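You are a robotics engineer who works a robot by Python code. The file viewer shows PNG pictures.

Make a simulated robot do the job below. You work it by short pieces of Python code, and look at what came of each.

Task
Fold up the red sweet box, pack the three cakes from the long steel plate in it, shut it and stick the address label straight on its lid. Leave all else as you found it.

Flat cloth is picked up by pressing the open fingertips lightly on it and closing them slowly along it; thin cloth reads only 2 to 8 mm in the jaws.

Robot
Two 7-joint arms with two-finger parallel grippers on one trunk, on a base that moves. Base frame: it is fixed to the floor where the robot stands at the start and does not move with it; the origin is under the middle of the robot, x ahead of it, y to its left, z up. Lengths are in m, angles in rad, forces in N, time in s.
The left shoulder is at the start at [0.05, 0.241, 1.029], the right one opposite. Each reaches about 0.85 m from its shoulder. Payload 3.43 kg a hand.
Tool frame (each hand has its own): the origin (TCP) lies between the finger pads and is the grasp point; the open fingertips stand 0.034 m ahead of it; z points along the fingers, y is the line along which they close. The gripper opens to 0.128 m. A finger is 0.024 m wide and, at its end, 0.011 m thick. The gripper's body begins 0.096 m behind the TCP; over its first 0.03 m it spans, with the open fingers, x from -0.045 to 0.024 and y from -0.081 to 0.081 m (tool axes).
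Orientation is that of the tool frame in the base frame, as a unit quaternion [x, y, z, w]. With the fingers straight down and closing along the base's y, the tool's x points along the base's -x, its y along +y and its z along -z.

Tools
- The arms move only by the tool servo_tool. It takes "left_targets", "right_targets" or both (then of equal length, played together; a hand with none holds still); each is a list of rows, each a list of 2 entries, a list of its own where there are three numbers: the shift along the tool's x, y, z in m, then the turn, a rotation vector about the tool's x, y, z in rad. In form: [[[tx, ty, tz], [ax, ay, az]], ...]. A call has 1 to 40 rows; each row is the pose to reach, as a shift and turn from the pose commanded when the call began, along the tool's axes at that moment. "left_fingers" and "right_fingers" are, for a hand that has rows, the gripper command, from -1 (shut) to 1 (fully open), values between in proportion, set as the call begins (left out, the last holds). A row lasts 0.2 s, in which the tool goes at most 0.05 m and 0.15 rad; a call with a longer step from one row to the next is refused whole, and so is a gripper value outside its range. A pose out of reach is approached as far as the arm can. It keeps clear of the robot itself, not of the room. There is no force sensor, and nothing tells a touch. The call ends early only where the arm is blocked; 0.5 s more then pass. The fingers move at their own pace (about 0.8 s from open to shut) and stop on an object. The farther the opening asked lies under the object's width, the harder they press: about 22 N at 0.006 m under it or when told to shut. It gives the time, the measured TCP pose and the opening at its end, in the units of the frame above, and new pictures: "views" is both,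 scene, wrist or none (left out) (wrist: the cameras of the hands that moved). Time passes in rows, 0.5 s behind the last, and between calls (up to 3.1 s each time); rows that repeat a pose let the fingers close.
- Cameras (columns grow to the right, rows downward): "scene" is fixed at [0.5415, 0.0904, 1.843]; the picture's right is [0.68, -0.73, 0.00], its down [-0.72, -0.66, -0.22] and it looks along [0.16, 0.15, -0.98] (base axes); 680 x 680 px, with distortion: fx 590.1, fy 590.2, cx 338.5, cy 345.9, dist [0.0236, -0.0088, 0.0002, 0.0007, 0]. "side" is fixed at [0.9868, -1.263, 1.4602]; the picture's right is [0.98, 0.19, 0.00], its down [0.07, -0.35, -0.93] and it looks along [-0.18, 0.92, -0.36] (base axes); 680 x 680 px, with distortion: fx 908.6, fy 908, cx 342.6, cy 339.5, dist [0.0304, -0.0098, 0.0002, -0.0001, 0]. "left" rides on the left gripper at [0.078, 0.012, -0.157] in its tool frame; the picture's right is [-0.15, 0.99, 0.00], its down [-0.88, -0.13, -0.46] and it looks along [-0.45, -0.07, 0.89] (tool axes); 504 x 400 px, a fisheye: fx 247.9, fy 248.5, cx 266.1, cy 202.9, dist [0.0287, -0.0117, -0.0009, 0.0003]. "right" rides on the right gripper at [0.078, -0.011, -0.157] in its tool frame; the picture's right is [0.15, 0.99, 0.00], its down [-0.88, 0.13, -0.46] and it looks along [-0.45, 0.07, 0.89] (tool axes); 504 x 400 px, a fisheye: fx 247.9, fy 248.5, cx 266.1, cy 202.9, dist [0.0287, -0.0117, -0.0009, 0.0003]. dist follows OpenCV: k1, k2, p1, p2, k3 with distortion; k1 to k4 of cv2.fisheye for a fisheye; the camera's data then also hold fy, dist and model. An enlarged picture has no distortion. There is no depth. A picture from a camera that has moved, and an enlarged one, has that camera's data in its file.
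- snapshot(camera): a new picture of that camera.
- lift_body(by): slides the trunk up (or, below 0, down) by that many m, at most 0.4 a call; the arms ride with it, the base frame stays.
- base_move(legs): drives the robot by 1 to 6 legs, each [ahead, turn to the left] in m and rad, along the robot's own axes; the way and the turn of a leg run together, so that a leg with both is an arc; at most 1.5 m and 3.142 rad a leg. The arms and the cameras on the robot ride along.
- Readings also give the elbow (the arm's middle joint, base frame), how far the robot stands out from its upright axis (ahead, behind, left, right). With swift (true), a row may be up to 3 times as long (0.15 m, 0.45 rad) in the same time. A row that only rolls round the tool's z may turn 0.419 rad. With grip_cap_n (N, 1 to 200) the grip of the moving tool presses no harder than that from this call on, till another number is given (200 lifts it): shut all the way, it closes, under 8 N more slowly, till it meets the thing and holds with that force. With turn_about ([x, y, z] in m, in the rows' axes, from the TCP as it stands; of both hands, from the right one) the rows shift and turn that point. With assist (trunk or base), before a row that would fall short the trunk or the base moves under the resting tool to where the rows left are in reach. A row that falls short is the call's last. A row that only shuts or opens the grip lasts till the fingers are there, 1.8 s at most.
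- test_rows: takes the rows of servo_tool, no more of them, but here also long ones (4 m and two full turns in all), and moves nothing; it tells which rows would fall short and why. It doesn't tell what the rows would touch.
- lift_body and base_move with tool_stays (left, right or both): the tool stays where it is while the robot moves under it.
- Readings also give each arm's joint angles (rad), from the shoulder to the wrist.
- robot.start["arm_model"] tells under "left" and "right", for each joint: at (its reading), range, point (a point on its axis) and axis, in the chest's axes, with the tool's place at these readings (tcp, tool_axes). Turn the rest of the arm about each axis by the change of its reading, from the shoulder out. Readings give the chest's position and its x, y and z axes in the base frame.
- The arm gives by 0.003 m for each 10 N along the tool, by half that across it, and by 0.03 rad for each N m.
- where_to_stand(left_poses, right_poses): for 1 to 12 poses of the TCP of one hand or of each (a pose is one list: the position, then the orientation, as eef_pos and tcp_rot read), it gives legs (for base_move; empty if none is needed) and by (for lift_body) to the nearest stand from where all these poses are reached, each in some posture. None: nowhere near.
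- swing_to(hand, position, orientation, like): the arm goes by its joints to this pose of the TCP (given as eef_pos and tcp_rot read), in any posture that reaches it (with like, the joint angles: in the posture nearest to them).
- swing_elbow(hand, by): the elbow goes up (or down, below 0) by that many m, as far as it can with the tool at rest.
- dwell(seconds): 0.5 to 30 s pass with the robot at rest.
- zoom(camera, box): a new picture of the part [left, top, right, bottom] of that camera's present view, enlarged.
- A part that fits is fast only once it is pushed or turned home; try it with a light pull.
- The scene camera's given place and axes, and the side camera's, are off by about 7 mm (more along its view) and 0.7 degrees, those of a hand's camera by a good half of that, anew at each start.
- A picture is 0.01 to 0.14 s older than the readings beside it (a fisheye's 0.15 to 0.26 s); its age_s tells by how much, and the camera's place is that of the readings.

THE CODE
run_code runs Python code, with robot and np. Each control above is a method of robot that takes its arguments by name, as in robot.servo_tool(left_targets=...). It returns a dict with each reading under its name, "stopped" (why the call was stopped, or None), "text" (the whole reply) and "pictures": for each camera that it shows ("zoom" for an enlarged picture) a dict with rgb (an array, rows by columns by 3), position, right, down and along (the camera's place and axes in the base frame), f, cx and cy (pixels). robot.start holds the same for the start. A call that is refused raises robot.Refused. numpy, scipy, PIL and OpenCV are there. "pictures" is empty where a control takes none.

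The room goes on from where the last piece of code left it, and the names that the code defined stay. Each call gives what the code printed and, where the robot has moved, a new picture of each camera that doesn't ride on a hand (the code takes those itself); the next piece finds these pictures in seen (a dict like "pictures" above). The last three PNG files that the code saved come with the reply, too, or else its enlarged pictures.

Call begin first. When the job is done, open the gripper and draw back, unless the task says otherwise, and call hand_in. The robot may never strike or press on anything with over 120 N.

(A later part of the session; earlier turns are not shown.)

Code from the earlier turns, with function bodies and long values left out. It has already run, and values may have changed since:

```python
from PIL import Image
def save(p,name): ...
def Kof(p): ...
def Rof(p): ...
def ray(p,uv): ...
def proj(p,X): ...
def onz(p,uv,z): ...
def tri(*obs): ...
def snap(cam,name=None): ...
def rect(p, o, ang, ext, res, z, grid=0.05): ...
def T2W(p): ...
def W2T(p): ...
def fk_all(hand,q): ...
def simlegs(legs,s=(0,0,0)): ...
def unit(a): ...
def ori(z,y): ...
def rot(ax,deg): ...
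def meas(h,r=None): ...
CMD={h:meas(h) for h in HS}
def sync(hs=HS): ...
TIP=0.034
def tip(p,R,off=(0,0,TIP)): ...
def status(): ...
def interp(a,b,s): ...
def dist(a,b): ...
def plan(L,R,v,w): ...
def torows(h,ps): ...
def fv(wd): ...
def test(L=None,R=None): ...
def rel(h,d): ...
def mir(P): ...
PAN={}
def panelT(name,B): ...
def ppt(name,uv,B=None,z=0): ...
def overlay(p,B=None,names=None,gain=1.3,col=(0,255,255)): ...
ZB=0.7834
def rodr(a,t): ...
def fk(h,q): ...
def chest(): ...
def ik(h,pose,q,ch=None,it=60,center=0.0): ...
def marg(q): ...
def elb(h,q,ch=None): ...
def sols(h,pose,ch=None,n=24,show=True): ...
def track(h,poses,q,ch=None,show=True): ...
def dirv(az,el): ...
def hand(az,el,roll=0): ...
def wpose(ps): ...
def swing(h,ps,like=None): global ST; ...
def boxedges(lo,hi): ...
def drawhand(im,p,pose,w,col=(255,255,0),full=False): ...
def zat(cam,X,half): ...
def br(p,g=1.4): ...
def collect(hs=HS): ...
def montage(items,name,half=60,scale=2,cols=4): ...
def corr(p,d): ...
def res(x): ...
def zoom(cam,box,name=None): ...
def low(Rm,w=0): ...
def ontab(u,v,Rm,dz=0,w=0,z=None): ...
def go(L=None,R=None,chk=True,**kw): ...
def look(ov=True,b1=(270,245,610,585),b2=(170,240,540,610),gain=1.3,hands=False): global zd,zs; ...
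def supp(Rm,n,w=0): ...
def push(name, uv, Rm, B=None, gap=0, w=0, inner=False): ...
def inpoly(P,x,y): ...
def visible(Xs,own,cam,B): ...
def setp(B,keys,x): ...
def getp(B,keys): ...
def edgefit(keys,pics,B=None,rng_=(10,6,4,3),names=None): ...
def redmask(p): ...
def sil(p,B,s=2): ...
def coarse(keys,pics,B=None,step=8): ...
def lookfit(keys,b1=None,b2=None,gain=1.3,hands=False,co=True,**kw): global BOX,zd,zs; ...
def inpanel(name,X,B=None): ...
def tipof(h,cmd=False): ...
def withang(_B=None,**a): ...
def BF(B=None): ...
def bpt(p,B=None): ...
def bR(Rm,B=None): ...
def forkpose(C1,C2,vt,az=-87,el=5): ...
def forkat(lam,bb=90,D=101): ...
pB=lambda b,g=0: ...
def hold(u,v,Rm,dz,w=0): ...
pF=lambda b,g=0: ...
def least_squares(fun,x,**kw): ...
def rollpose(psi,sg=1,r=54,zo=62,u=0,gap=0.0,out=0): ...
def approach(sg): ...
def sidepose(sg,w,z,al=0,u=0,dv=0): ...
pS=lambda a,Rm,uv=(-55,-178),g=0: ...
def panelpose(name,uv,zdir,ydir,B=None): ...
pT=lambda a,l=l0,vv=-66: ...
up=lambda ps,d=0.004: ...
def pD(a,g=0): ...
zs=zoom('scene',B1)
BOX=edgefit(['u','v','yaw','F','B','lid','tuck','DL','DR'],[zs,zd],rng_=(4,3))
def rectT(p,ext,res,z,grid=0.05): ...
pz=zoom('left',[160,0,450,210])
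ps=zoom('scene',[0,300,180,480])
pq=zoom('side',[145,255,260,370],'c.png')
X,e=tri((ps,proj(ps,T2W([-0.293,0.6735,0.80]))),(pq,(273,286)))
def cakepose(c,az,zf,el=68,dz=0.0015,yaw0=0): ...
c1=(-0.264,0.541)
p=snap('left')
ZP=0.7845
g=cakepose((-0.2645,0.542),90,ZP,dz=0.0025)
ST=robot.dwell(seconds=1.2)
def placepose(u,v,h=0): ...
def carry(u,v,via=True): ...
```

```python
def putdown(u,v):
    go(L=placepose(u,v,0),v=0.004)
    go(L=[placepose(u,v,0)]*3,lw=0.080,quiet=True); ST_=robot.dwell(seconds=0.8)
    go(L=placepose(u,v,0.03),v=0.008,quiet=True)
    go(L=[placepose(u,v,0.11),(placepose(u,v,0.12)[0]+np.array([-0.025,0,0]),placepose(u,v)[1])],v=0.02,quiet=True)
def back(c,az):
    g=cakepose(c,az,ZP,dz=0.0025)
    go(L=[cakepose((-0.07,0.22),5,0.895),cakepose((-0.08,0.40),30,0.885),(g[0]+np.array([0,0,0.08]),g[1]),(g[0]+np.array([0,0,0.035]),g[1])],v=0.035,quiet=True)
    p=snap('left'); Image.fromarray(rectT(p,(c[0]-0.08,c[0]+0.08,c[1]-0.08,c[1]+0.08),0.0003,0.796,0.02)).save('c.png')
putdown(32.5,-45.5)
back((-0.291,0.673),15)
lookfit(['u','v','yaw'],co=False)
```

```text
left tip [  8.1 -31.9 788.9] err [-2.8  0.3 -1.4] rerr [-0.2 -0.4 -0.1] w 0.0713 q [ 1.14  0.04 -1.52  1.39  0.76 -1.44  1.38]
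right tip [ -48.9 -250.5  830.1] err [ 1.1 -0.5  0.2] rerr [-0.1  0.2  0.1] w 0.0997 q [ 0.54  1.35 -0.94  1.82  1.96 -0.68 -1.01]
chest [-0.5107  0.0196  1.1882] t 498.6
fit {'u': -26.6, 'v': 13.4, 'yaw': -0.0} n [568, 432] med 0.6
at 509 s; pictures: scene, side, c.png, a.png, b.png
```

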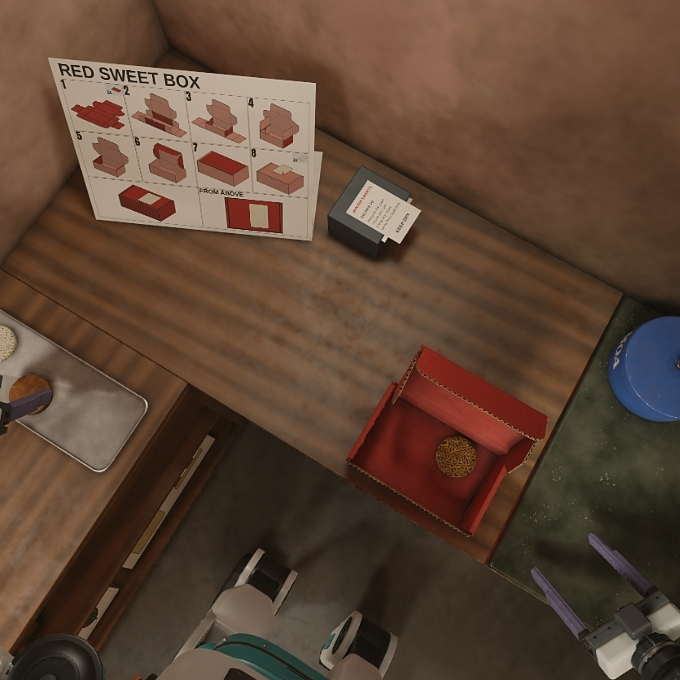

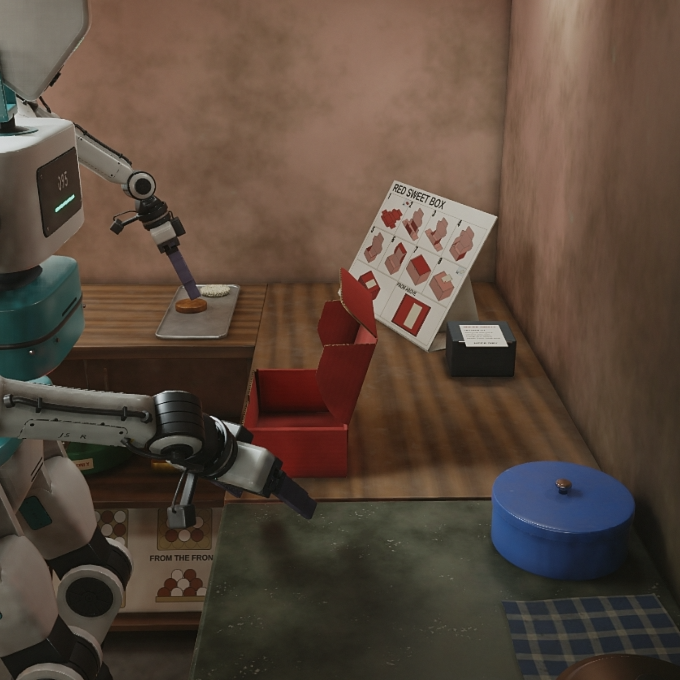

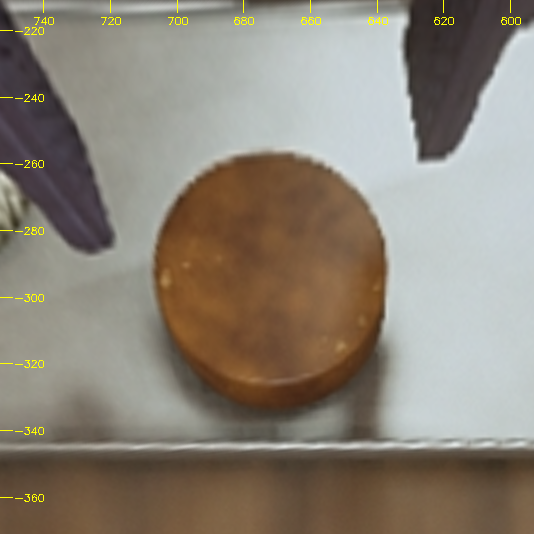

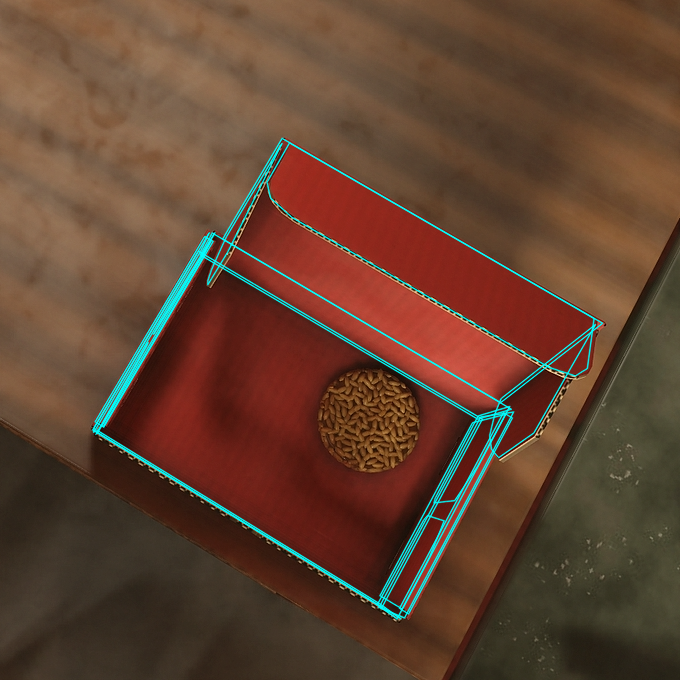

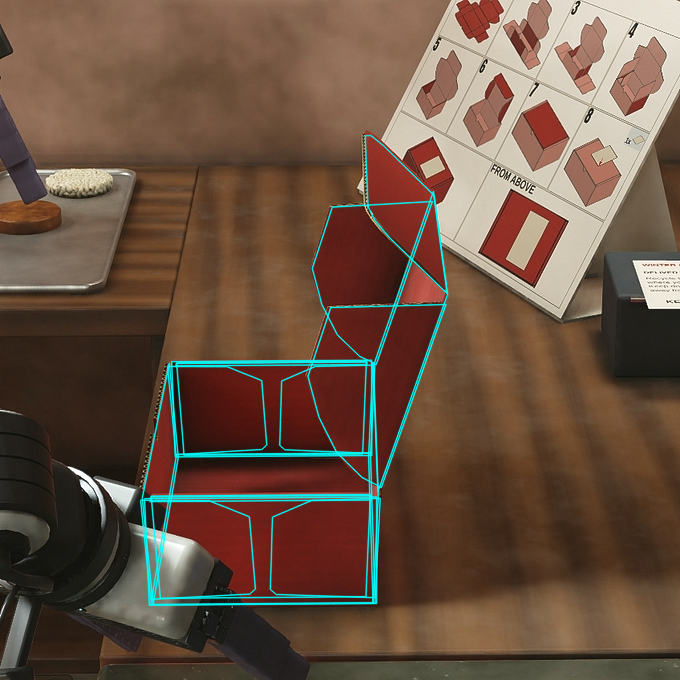

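```python
print((W2T(onz(zs,(368,420),0.796))-bpt([0,0,0]))*1000)
def pick(c,az,w=0.088):
    g=cakepose(c,az,ZP,dz=0.0025)
    go(L=[(g[0]+np.array([0,0,0.03]),g[1])]*3,lw=w,quiet=True); robot.dwell(seconds=0.6)
    go(L=[(g[0]+np.array([0,0,0.012]),g[1]),g],v=0.005)
    go(L=[g]*2,lw=0.0,cap=10,quiet=True); robot.dwell(seconds=1.2)
    go(L=(g[0]+np.array([0,0,0.04]),g[1]),v=0.008)
    snap('left','c.png')
    assert 0.064<ST['left_grip_width']<0.078
pick((-0.2905,0.673),15)
carry(32,45)
lookfit([],hands=True); snap('left','c.png');
```

```text
[ 30.0699 -45.3612  12.6   ]
left tip [-286.4  673.4  788.8] err [-0.8 -0.9 -2.3] rerr [ 0.1 -0.3 -0.1] w 0.0881 q [ 1.14  2.07 -1.9   1.75  1.8  -0.46 -0.23]
right tip [ -48.9 -250.5  830. ] err [ 1.1 -0.5  0.1] rerr [-0.1  0.2  0.1] w 0.0997 q [ 0.54  1.35 -0.94  1.82  1.96 -0.68 -1.01]
chest [-0.5125  0.0189  1.1888] t 512.3
left tip [-286.6  674.4  830.3] err [-1.1  0.2 -0.8] rerr [ 0.1 -0.3 -0.1] w 0.0716 q [ 1.12  2.15 -1.78  1.81  1.81 -0.57 -0.24]
right tip [ -48.9 -250.4  830. ] err [ 1.2 -0.4  0.1] rerr [-0.1  0.2  0.1] w 0.0997 q [ 0.54  1.35 -0.94  1.82  1.96 -0.68 -1.01]
chest [-0.5124  0.019   1.1888] t 516.5
left tip [  1.9  56.3 807.5] err [-1.1 -2.  -1.3] rerr [-0.3 -0.2 -0.1] w 0.0716 q [ 1.17  0.34 -1.51  1.7   0.81 -1.46  1.37]
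right tip [ -48.7 -250.6  830.6] err [ 1.3 -0.5  0.7] rerr [-0.1  0.2  0.1] w 0.0997 q [ 0.54  1.35 -0.94  1.82  1.96 -0.68 -1.01]
chest [-0.5116  0.0189  1.1892] t 525.8
at 526 s; pictures: scene, side, a.png, b.png, c.png
```

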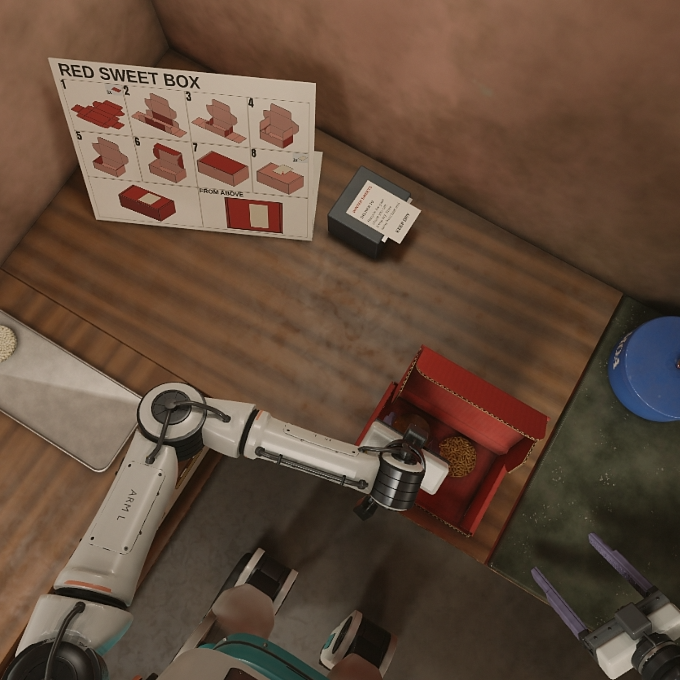

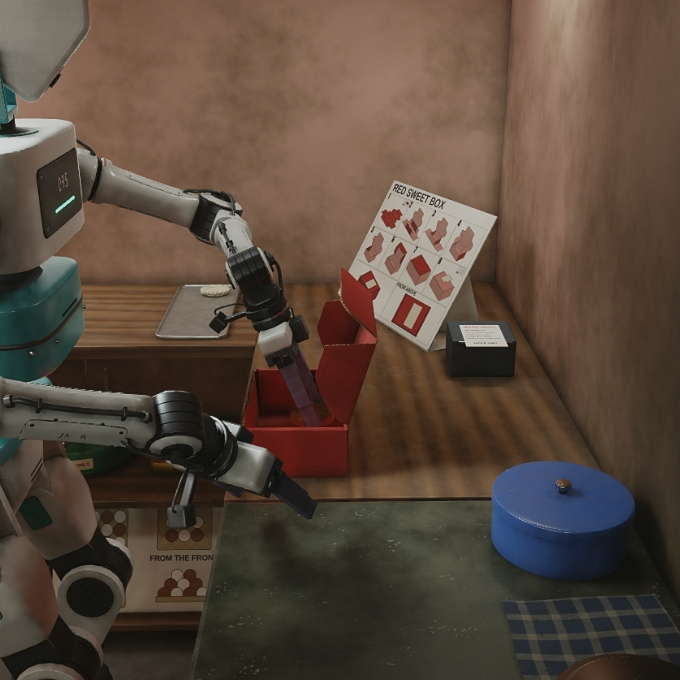

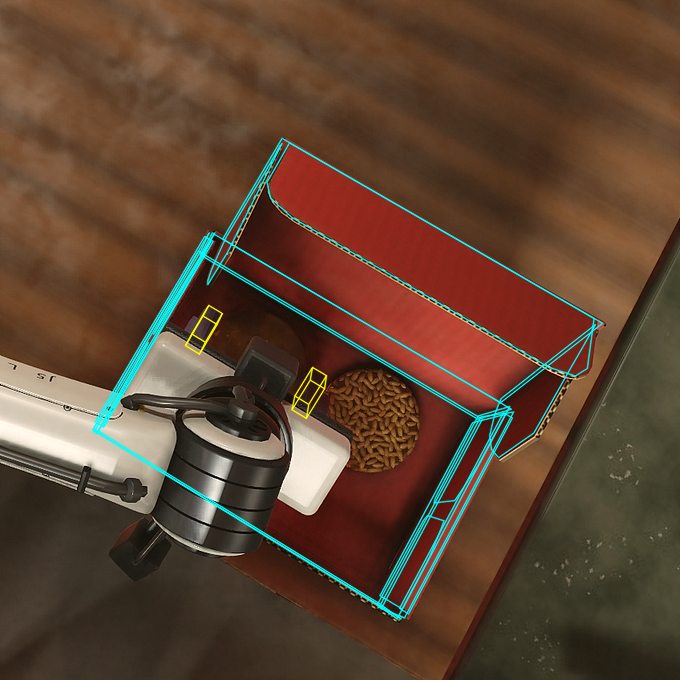

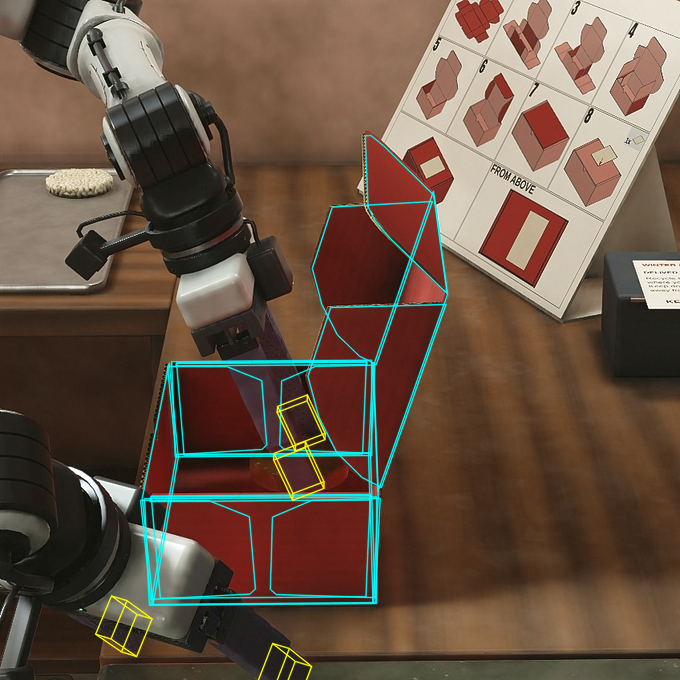

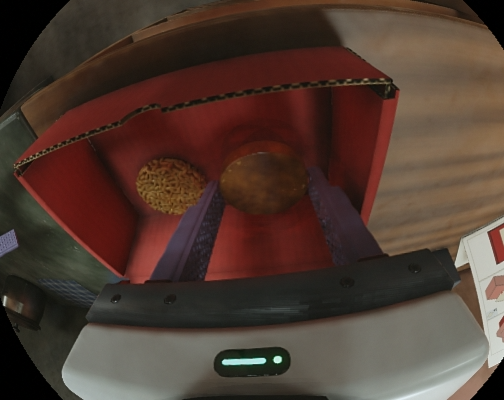

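```python
putdown(33.5,47.5)
back((-0.2495,0.781),50)
lookfit(['u','v','yaw'],co=False)
```

```text
left tip [ 11.   60.  788.6] err [-1.1 -0.8 -1.7] rerr [-0.3 -0.2 -0.1] w 0.0716 q [ 1.15  0.33 -1.52  1.64  0.79 -1.41  1.35]
right tip [ -48.9 -250.5  830.1] err [ 1.1 -0.5  0.2] rerr [-0.1  0.2  0.1] w 0.0997 q [ 0.54  1.35 -0.94  1.82  1.96 -0.68 -1.01]
chest [-0.5117  0.0189  1.1891] t 527.4
fit {'u': -26.6, 'v': 13.4, 'yaw': 0.0} n [564, 439] med 0.59
at 538 s; pictures: scene, side, c.png, a.png, b.png
```

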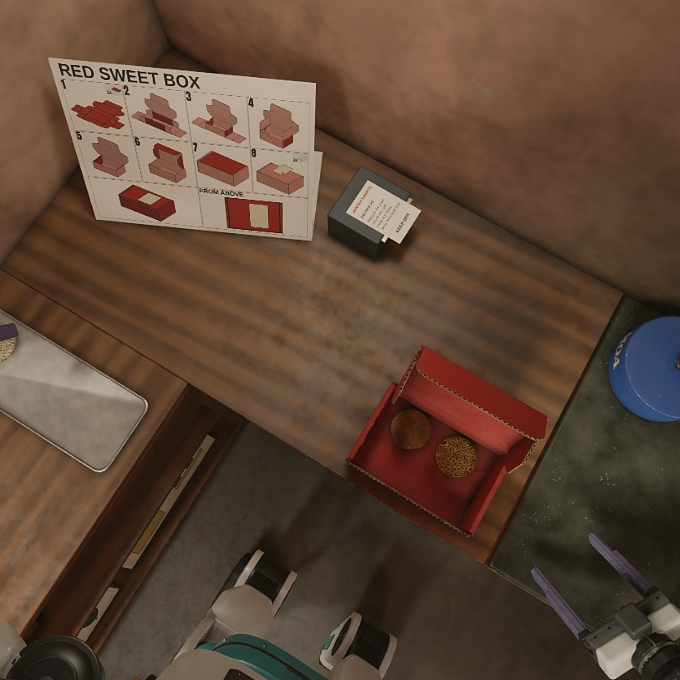

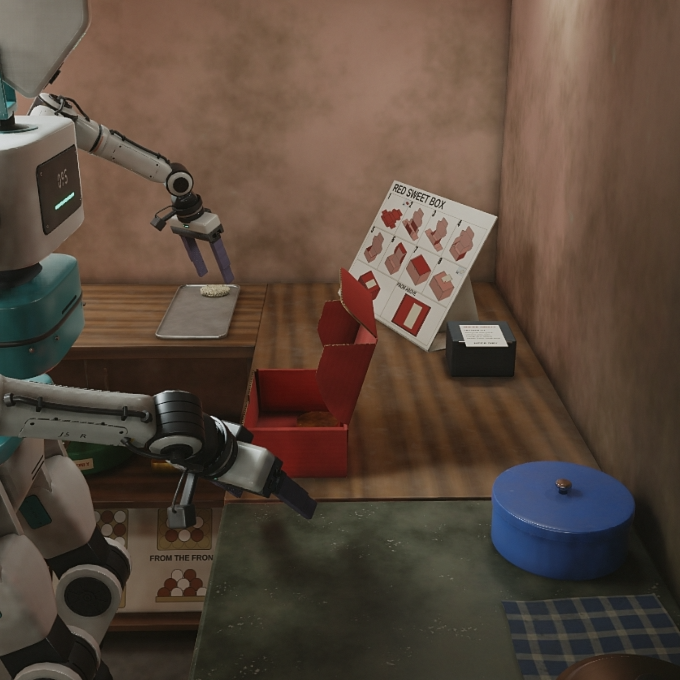

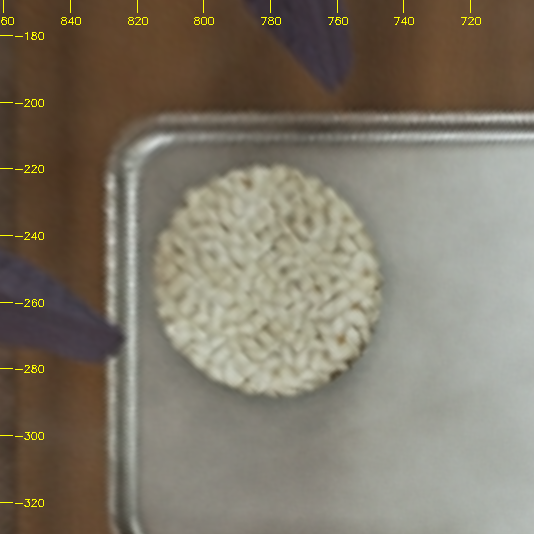

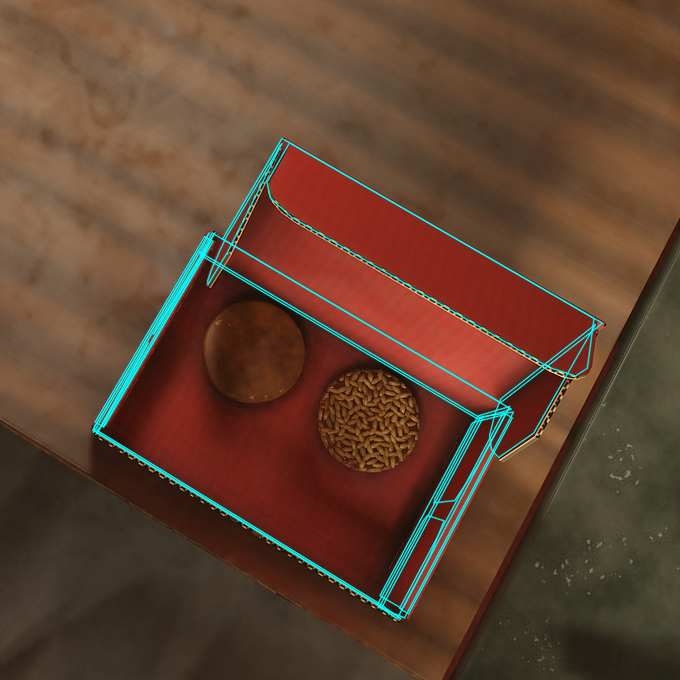

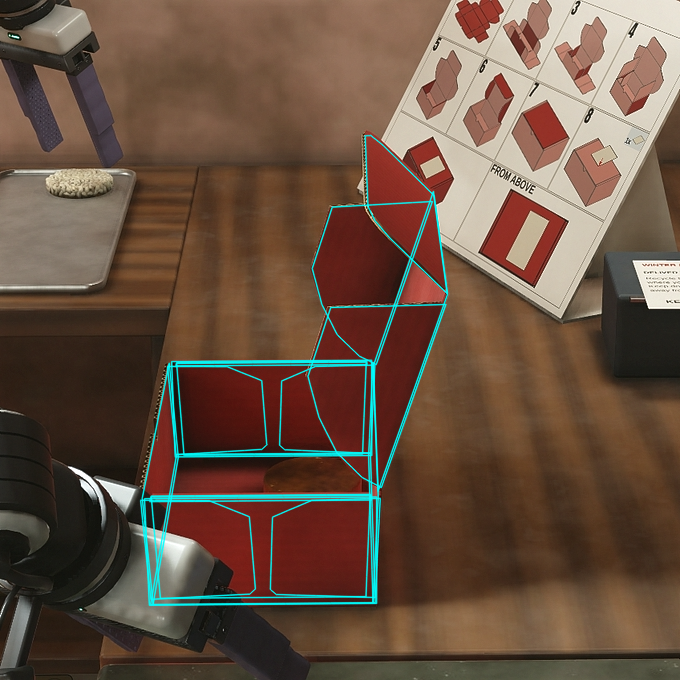

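```python
print((W2T(onz(zs,(254,351),0.796))-bpt([0,0,0]))*1000)
pick((-0.2515,0.781),48,w=0.083)
Image.open('c.png').save('d.png')
ps_=[cakepose((-0.2,0.60),45,0.86),cakepose((-0.08,0.40),30,0.885),cakepose((-0.07,0.22),5,0.895),cakepose((-0.06,0.013),0,0.895),cakepose((-0.05,0.013),0,0.86),cakepose((-0.053,0.0135),0,0.805)]
go(L=ps_,v=0.02,w=0.1)
lookfit([],hands=True); snap('left','c.png');
```

```text
[30.6194 45.8868 12.6   ]
left tip [-248.3  783.7  788.9] err [-0.2 -1.1 -2.1] rerr [ 0.  -0.1  0. ] w 0.0835 q [ 1.1   1.82 -1.8   1.39  1.65 -0.57  0.44]
right tip [ -48.9 -250.5  830. ] err [ 1.1 -0.5  0.1] rerr [-0.1  0.2  0.1] w 0.0997 q [ 0.54  1.35 -0.95  1.81  1.96 -0.68 -1.02]
chest [-0.5105  0.0194  1.1908] t 540.8
left tip [-249.6  783.4  828.5] err [-1.5 -1.5 -2.6] rerr [ 0.1 -0.   0. ] w 0.0706 q [ 1.11  1.9  -1.68  1.45  1.62 -0.69  0.44]
right tip [ -48.9 -250.4  830. ] err [ 1.2 -0.4  0.1] rerr [-0.1  0.2  0.1] w 0.0997 q [ 0.54  1.35 -0.95  1.81  1.96 -0.68 -1.02]
chest [-0.5105  0.0194  1.1907] t 545.1
left tip [-48.3  11.6 808.6] err [-0.4 -1.9 -2. ] rerr [ 0.  -0.3 -0. ] w 0.0706 q [ 1.16  0.22 -1.56  1.77  0.78 -1.56  1.54]
right tip [ -49.  -250.8  830. ] err [ 1.1 -0.8  0.1] rerr [-0.1  0.2  0.1] w 0.0997 q [ 0.54  1.35 -0.94  1.82  1.96 -0.68 -1.01]
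chest [-0.5114  0.0188  1.188 ] t 555.2
at 555 s; pictures: scene, side, a.png, b.png, c.png
```

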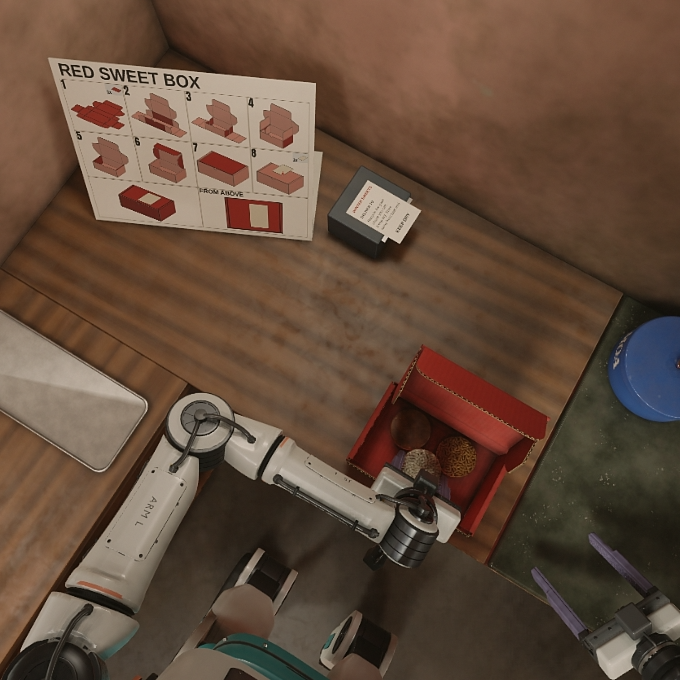

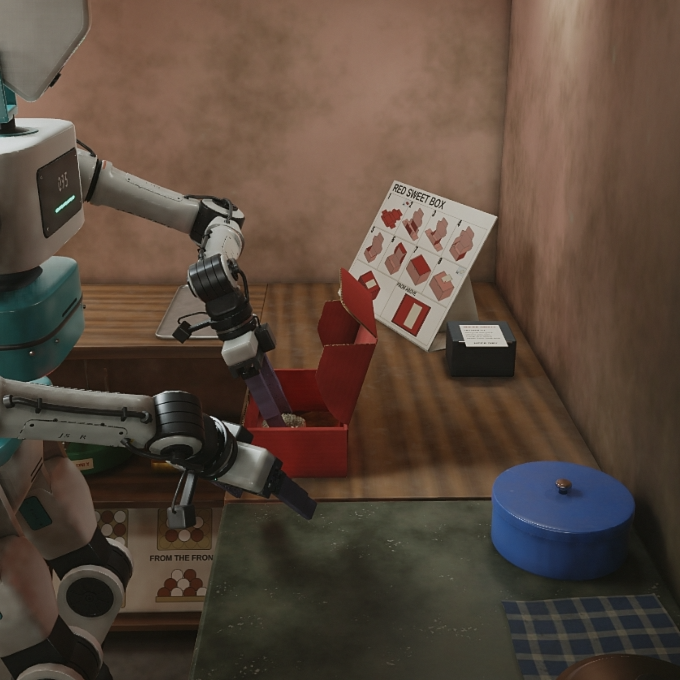

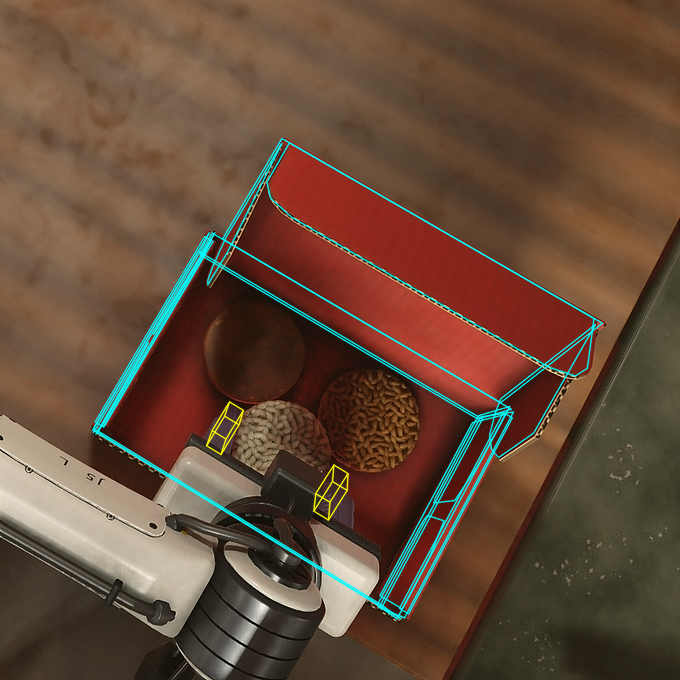

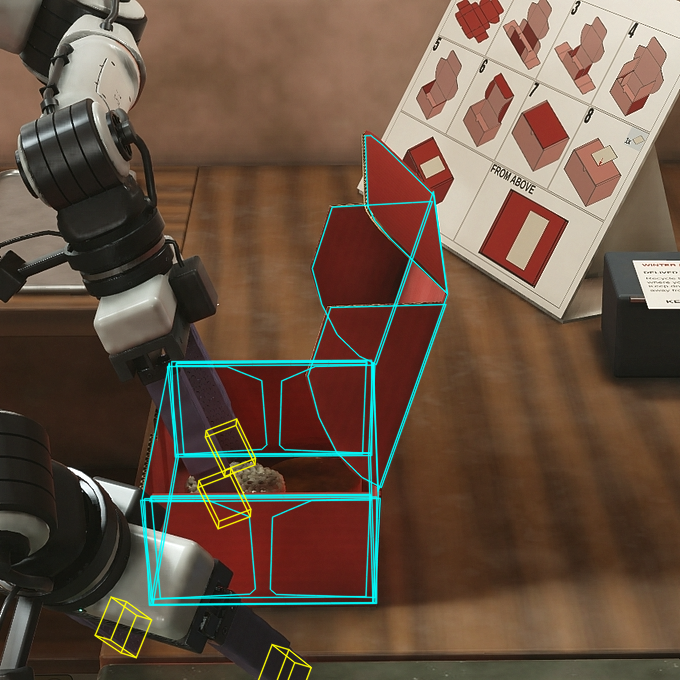

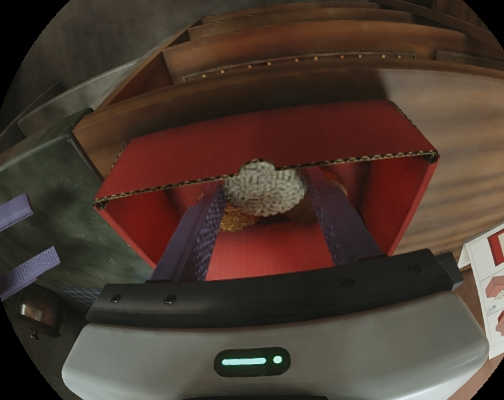

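```python
import inspect
print(BOX)
status()
```

```text
{'pose': [-26.648808807530813, 13.389128026089592, 0.00065411260329804], 'z': 0.7834, 'a': {'F': 87.05476909672905, 'B': 87.44206775712293, 'lid': -15.12155349527382, 'DL': 94.01084824536169, 'FeL': 89, 'BeL': 89, 'SL': 89.5, 'PL': 90, 'IL': 90, 'FeR': 90, 'BeR': 90, 'SR': 89.5, 'PR': 90, 'IR': 90, 'tuck': 61.811130696292736, 'DR': 91.47312871231546}}
left tip [-48.3  11.6 808.6] err [-0.4 -1.9 -2. ] rerr [ 0.  -0.3 -0. ] w 0.0706 q [ 1.16  0.22 -1.56  1.77  0.78 -1.56  1.54]
right tip [ -49.  -250.8  830. ] err [ 1.1 -0.8  0.1] rerr [-0.1  0.2  0.1] w 0.0997 q [ 0.54  1.35 -0.94  1.82  1.96 -0.68 -1.01]
chest [-0.5114  0.0188  1.188 ] t 555.2
at 555 s; pictures: none, as the robot has not moved
```

```python
p=zat('scene',bpt([0,0,10]),75); Image.fromarray(br(p,1.3)).save('a.png') if isinstance(br(p,1.3),np.ndarray) else save(br(p,1.3),'a.png')
q=snap('left','b.png')
print(placepose(-27,1.5,0)[0], CMD['left'][0])
```

```text
[-0.0612  0.0149  0.8218] [-0.0605  0.0135  0.8421]
at 555 s; pictures: a.png, b.png
```

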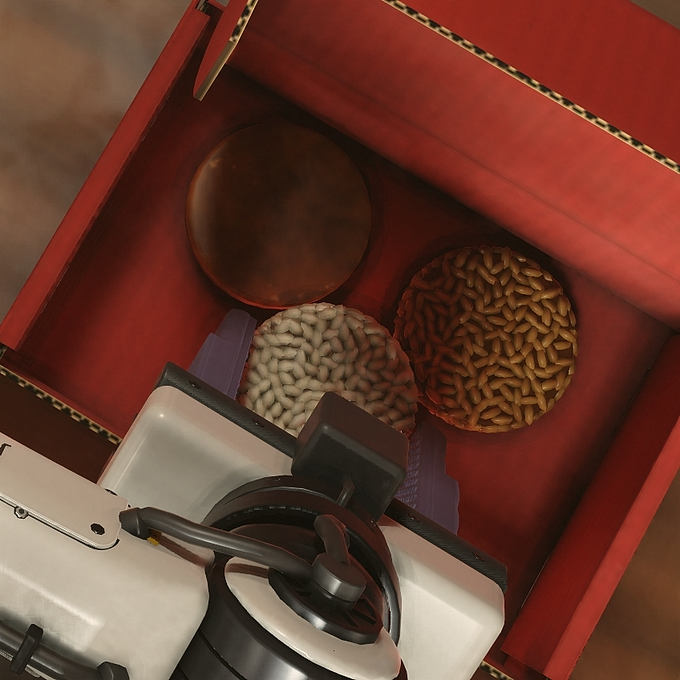

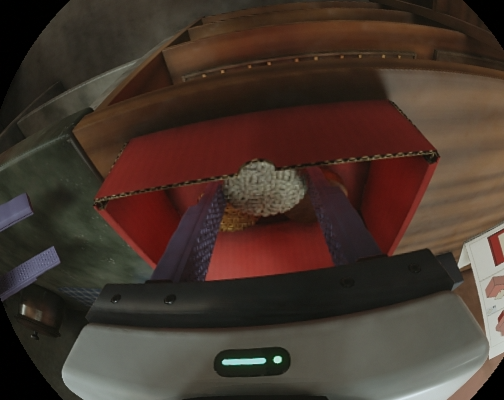

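```python
go(L=placepose(-28.5,2.0,0.012),v=0.006,quiet=True)
go(L=placepose(-28.5,2.0,0),v=0.003)
p=zat('scene',bpt([0,0,10]),75); Image.fromarray(br(p,1.3)).save('a.png') if isinstance(br(p,1.3),np.ndarray) else save(br(p,1.3),'a.png')
```

```text
left tip [-51.9  13.8 788. ] err [-1.9 -1.5 -2.3] rerr [ 0.1 -0.3 -0.1] w 0.0706 q [ 1.13  0.23 -1.58  1.76  0.74 -1.53  1.54]
right tip [ -49.1 -250.8  830. ] err [ 1.  -0.8  0.1] rerr [-0.1  0.2  0.1] w 0.0997 q [ 0.54  1.35 -0.94  1.82  1.96 -0.68 -1.01]
chest [-0.5114  0.0188  1.188 ] t 557.2
at 557 s; pictures: scene, side, a.png
```

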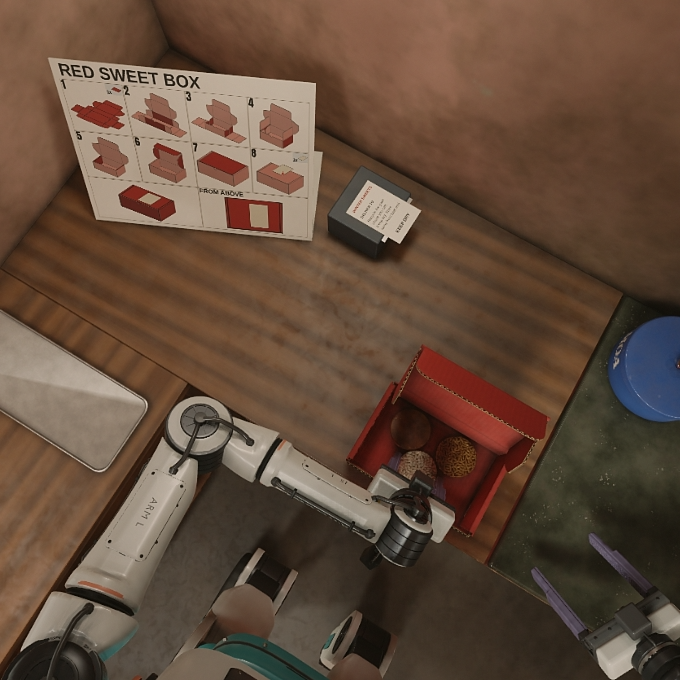

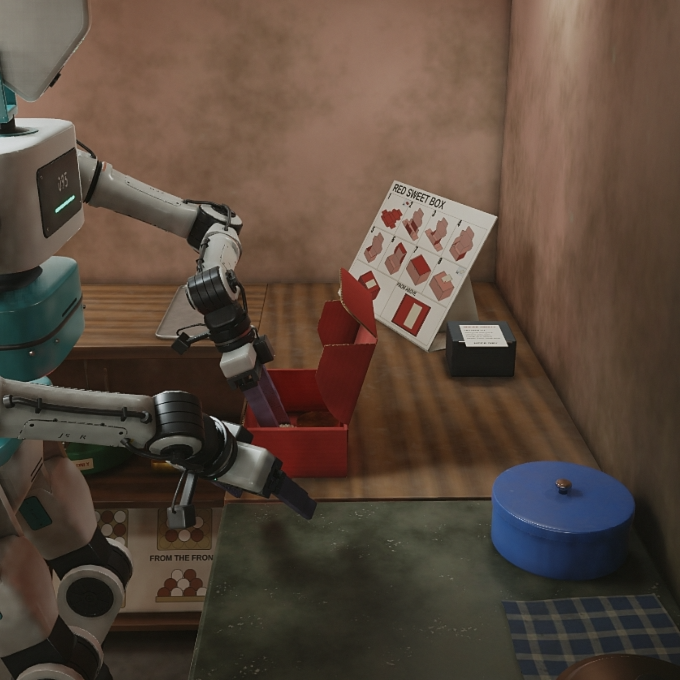

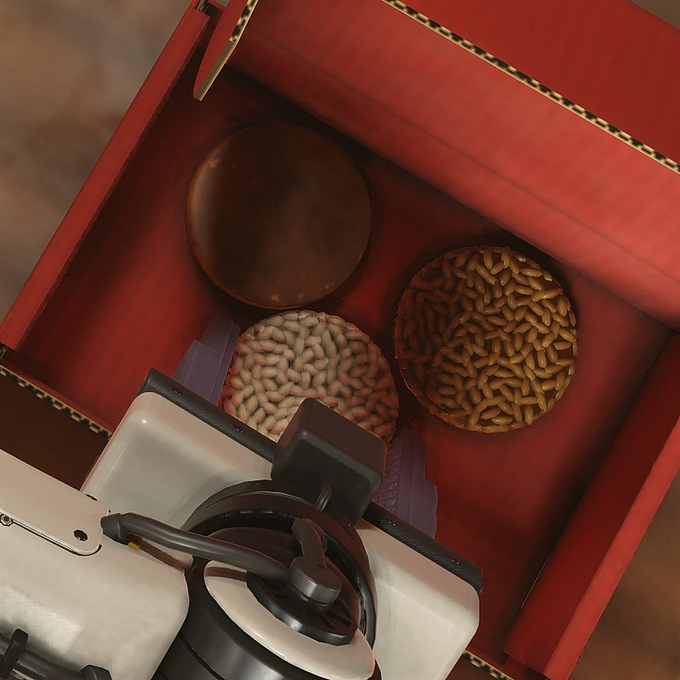

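```python
g=placepose(-28.5,2.0,0)
go(L=[g]*3,lw=0.080,quiet=True); ST=robot.dwell(seconds=1.0)
print(ST['left_grip_width'])
go(L=(g[0]+np.array([-0.003,0,0.025]),g[1]),v=0.008,quiet=True)
go(L=(g[0]+np.array([-0.02,0,0.12]),g[1]),v=0.02,quiet=True)
go(L=(g[0]+np.array([-0.02,0.2,0.14]),g[1]),v=0.03,cap=200)
lookfit(['pose','lid','tuck','DL','DR'],co=False) if False else None
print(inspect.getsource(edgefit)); print(PAN)
p=zat('scene',bpt([0,0,10]),85); Image.fromarray(br(p,1.4)).save('c.png')
```

```text
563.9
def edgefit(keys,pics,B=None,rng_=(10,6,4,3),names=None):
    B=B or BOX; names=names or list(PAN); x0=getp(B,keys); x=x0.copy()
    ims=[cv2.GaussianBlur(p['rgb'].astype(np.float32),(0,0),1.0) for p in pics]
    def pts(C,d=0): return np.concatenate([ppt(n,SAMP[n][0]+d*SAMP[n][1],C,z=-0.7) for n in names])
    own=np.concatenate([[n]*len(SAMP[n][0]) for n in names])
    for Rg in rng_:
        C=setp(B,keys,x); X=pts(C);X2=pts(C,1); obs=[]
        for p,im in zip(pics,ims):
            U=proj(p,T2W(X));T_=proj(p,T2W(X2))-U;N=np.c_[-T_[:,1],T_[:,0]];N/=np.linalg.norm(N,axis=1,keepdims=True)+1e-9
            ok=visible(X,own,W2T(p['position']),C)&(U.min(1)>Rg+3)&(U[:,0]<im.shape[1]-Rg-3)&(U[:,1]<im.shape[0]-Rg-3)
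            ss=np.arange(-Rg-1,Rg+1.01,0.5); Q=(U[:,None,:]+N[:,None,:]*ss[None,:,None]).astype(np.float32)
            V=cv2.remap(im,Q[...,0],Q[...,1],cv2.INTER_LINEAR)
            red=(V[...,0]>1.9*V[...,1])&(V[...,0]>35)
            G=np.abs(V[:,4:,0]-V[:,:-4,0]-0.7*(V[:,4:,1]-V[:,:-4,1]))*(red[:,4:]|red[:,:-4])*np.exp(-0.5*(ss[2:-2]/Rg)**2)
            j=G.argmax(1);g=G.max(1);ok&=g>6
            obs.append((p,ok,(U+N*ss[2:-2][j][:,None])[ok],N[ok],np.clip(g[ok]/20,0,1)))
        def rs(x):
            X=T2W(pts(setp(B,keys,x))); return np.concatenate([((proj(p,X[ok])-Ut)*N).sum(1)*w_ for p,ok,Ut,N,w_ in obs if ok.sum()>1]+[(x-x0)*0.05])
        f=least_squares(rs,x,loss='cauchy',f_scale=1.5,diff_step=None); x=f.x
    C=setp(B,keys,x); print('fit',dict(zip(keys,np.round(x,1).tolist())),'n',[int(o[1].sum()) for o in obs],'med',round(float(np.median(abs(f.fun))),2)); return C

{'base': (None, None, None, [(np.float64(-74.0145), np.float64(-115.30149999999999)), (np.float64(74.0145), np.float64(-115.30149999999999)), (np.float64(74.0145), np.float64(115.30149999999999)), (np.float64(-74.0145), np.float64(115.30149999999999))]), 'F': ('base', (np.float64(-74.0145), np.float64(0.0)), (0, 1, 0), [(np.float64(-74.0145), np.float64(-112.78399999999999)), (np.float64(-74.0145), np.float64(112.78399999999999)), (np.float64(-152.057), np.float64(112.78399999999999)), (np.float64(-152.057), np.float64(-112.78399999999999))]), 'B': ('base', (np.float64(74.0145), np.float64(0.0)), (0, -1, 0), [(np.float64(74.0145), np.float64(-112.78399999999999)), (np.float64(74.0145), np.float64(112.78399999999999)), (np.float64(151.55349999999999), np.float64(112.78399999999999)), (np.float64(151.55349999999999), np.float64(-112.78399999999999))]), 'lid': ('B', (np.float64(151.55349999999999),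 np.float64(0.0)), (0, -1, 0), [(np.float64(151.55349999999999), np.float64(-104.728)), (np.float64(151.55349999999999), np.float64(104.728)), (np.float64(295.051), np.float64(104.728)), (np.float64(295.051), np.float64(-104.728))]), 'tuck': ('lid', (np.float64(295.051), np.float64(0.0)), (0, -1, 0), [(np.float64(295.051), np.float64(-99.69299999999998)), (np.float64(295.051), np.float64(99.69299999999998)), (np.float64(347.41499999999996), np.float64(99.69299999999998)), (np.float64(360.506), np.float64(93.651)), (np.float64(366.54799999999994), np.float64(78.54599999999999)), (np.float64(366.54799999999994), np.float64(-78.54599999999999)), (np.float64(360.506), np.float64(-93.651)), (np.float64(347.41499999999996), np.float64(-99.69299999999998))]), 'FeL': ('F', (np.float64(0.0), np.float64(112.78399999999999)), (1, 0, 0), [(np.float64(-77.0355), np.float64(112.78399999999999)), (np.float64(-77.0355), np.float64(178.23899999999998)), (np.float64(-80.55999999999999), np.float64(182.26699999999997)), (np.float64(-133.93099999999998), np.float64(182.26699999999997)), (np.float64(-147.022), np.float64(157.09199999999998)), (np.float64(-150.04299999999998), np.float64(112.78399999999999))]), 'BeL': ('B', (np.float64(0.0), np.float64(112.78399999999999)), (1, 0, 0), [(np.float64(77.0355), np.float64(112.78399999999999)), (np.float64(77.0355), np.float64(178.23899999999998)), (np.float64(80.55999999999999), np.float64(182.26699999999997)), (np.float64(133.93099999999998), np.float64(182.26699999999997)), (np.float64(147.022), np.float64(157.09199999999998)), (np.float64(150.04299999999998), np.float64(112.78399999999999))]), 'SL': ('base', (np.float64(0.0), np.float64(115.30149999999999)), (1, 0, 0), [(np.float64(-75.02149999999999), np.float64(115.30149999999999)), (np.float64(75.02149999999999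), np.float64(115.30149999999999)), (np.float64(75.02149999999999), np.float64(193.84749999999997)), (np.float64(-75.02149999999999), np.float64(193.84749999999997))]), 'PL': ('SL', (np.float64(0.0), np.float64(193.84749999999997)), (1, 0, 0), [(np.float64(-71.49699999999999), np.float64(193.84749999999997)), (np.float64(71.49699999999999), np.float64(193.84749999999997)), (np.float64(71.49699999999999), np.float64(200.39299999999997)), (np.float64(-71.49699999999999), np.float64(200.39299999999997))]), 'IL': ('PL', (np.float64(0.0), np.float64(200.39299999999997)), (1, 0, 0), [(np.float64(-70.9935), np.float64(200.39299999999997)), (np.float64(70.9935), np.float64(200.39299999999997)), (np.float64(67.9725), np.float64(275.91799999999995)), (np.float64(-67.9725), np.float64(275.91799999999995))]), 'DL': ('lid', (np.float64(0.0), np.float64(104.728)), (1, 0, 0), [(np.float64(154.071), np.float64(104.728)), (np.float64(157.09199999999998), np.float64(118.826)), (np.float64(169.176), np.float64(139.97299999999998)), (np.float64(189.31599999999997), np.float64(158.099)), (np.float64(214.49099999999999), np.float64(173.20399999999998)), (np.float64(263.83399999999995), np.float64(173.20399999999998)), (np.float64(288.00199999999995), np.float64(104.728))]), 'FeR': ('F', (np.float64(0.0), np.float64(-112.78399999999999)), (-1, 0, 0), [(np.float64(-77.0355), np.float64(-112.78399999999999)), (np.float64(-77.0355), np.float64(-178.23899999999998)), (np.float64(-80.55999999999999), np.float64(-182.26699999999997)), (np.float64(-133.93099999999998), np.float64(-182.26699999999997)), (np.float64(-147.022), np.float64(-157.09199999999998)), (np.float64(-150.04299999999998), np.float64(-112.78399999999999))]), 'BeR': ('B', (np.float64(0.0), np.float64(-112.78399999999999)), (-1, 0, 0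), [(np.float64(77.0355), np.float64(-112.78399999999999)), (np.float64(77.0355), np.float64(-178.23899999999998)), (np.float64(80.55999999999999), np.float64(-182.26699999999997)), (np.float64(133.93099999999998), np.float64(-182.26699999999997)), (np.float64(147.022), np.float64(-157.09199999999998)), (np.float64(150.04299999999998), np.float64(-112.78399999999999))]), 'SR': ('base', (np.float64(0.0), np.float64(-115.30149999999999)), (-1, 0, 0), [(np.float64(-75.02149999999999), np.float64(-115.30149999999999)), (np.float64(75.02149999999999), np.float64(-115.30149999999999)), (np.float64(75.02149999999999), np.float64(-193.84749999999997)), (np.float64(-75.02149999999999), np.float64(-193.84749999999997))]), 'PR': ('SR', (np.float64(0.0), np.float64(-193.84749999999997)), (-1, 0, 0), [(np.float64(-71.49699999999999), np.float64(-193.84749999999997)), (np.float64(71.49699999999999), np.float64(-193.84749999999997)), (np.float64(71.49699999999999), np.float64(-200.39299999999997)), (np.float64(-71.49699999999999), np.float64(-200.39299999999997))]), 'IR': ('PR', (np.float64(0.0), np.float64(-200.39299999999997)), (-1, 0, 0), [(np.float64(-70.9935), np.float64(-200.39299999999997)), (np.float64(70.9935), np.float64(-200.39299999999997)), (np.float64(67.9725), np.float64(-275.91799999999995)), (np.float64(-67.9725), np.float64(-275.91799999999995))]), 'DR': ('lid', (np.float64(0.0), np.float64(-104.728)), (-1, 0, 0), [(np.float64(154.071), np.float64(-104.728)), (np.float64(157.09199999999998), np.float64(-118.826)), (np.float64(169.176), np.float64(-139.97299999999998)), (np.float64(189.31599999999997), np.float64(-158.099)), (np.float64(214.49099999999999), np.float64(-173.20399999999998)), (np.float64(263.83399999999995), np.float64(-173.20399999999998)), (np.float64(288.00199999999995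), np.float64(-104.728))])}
at 564 s; pictures: scene, side, c.png
```

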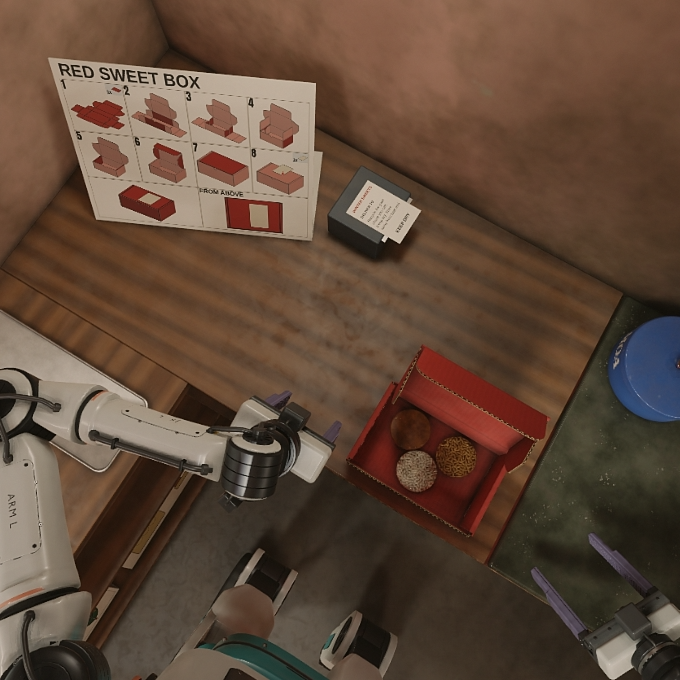

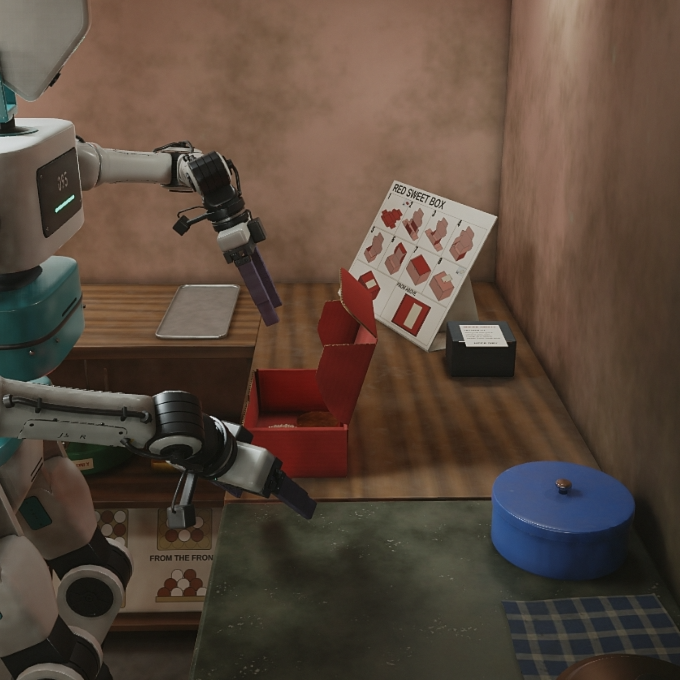

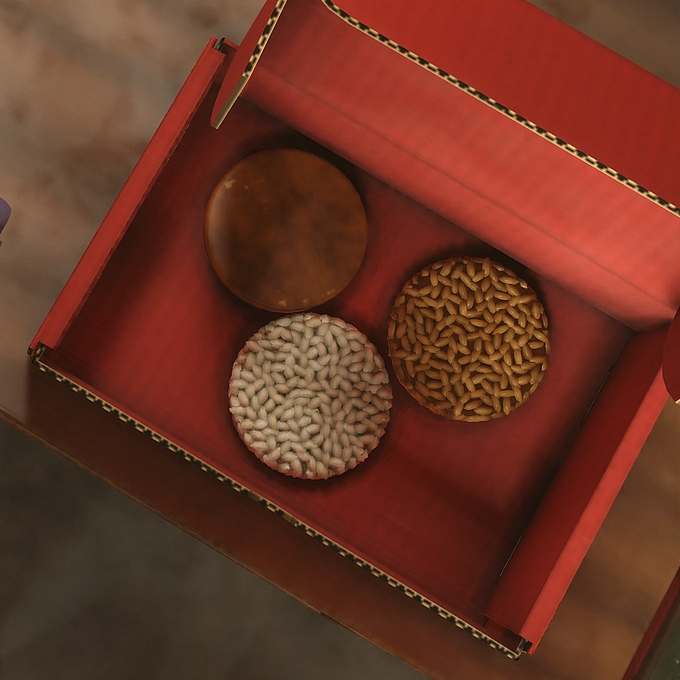

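```python
lookfit(['x','y','th','lid','tuck','DL','DR'] if False else [],co=False)
z=zoom('scene',(70,120,330,250),'c.png'); print(z['rgb'].shape)
```

```text
(680, 680, 3)
at 564 s; pictures: a.png, b.png, c.png
```

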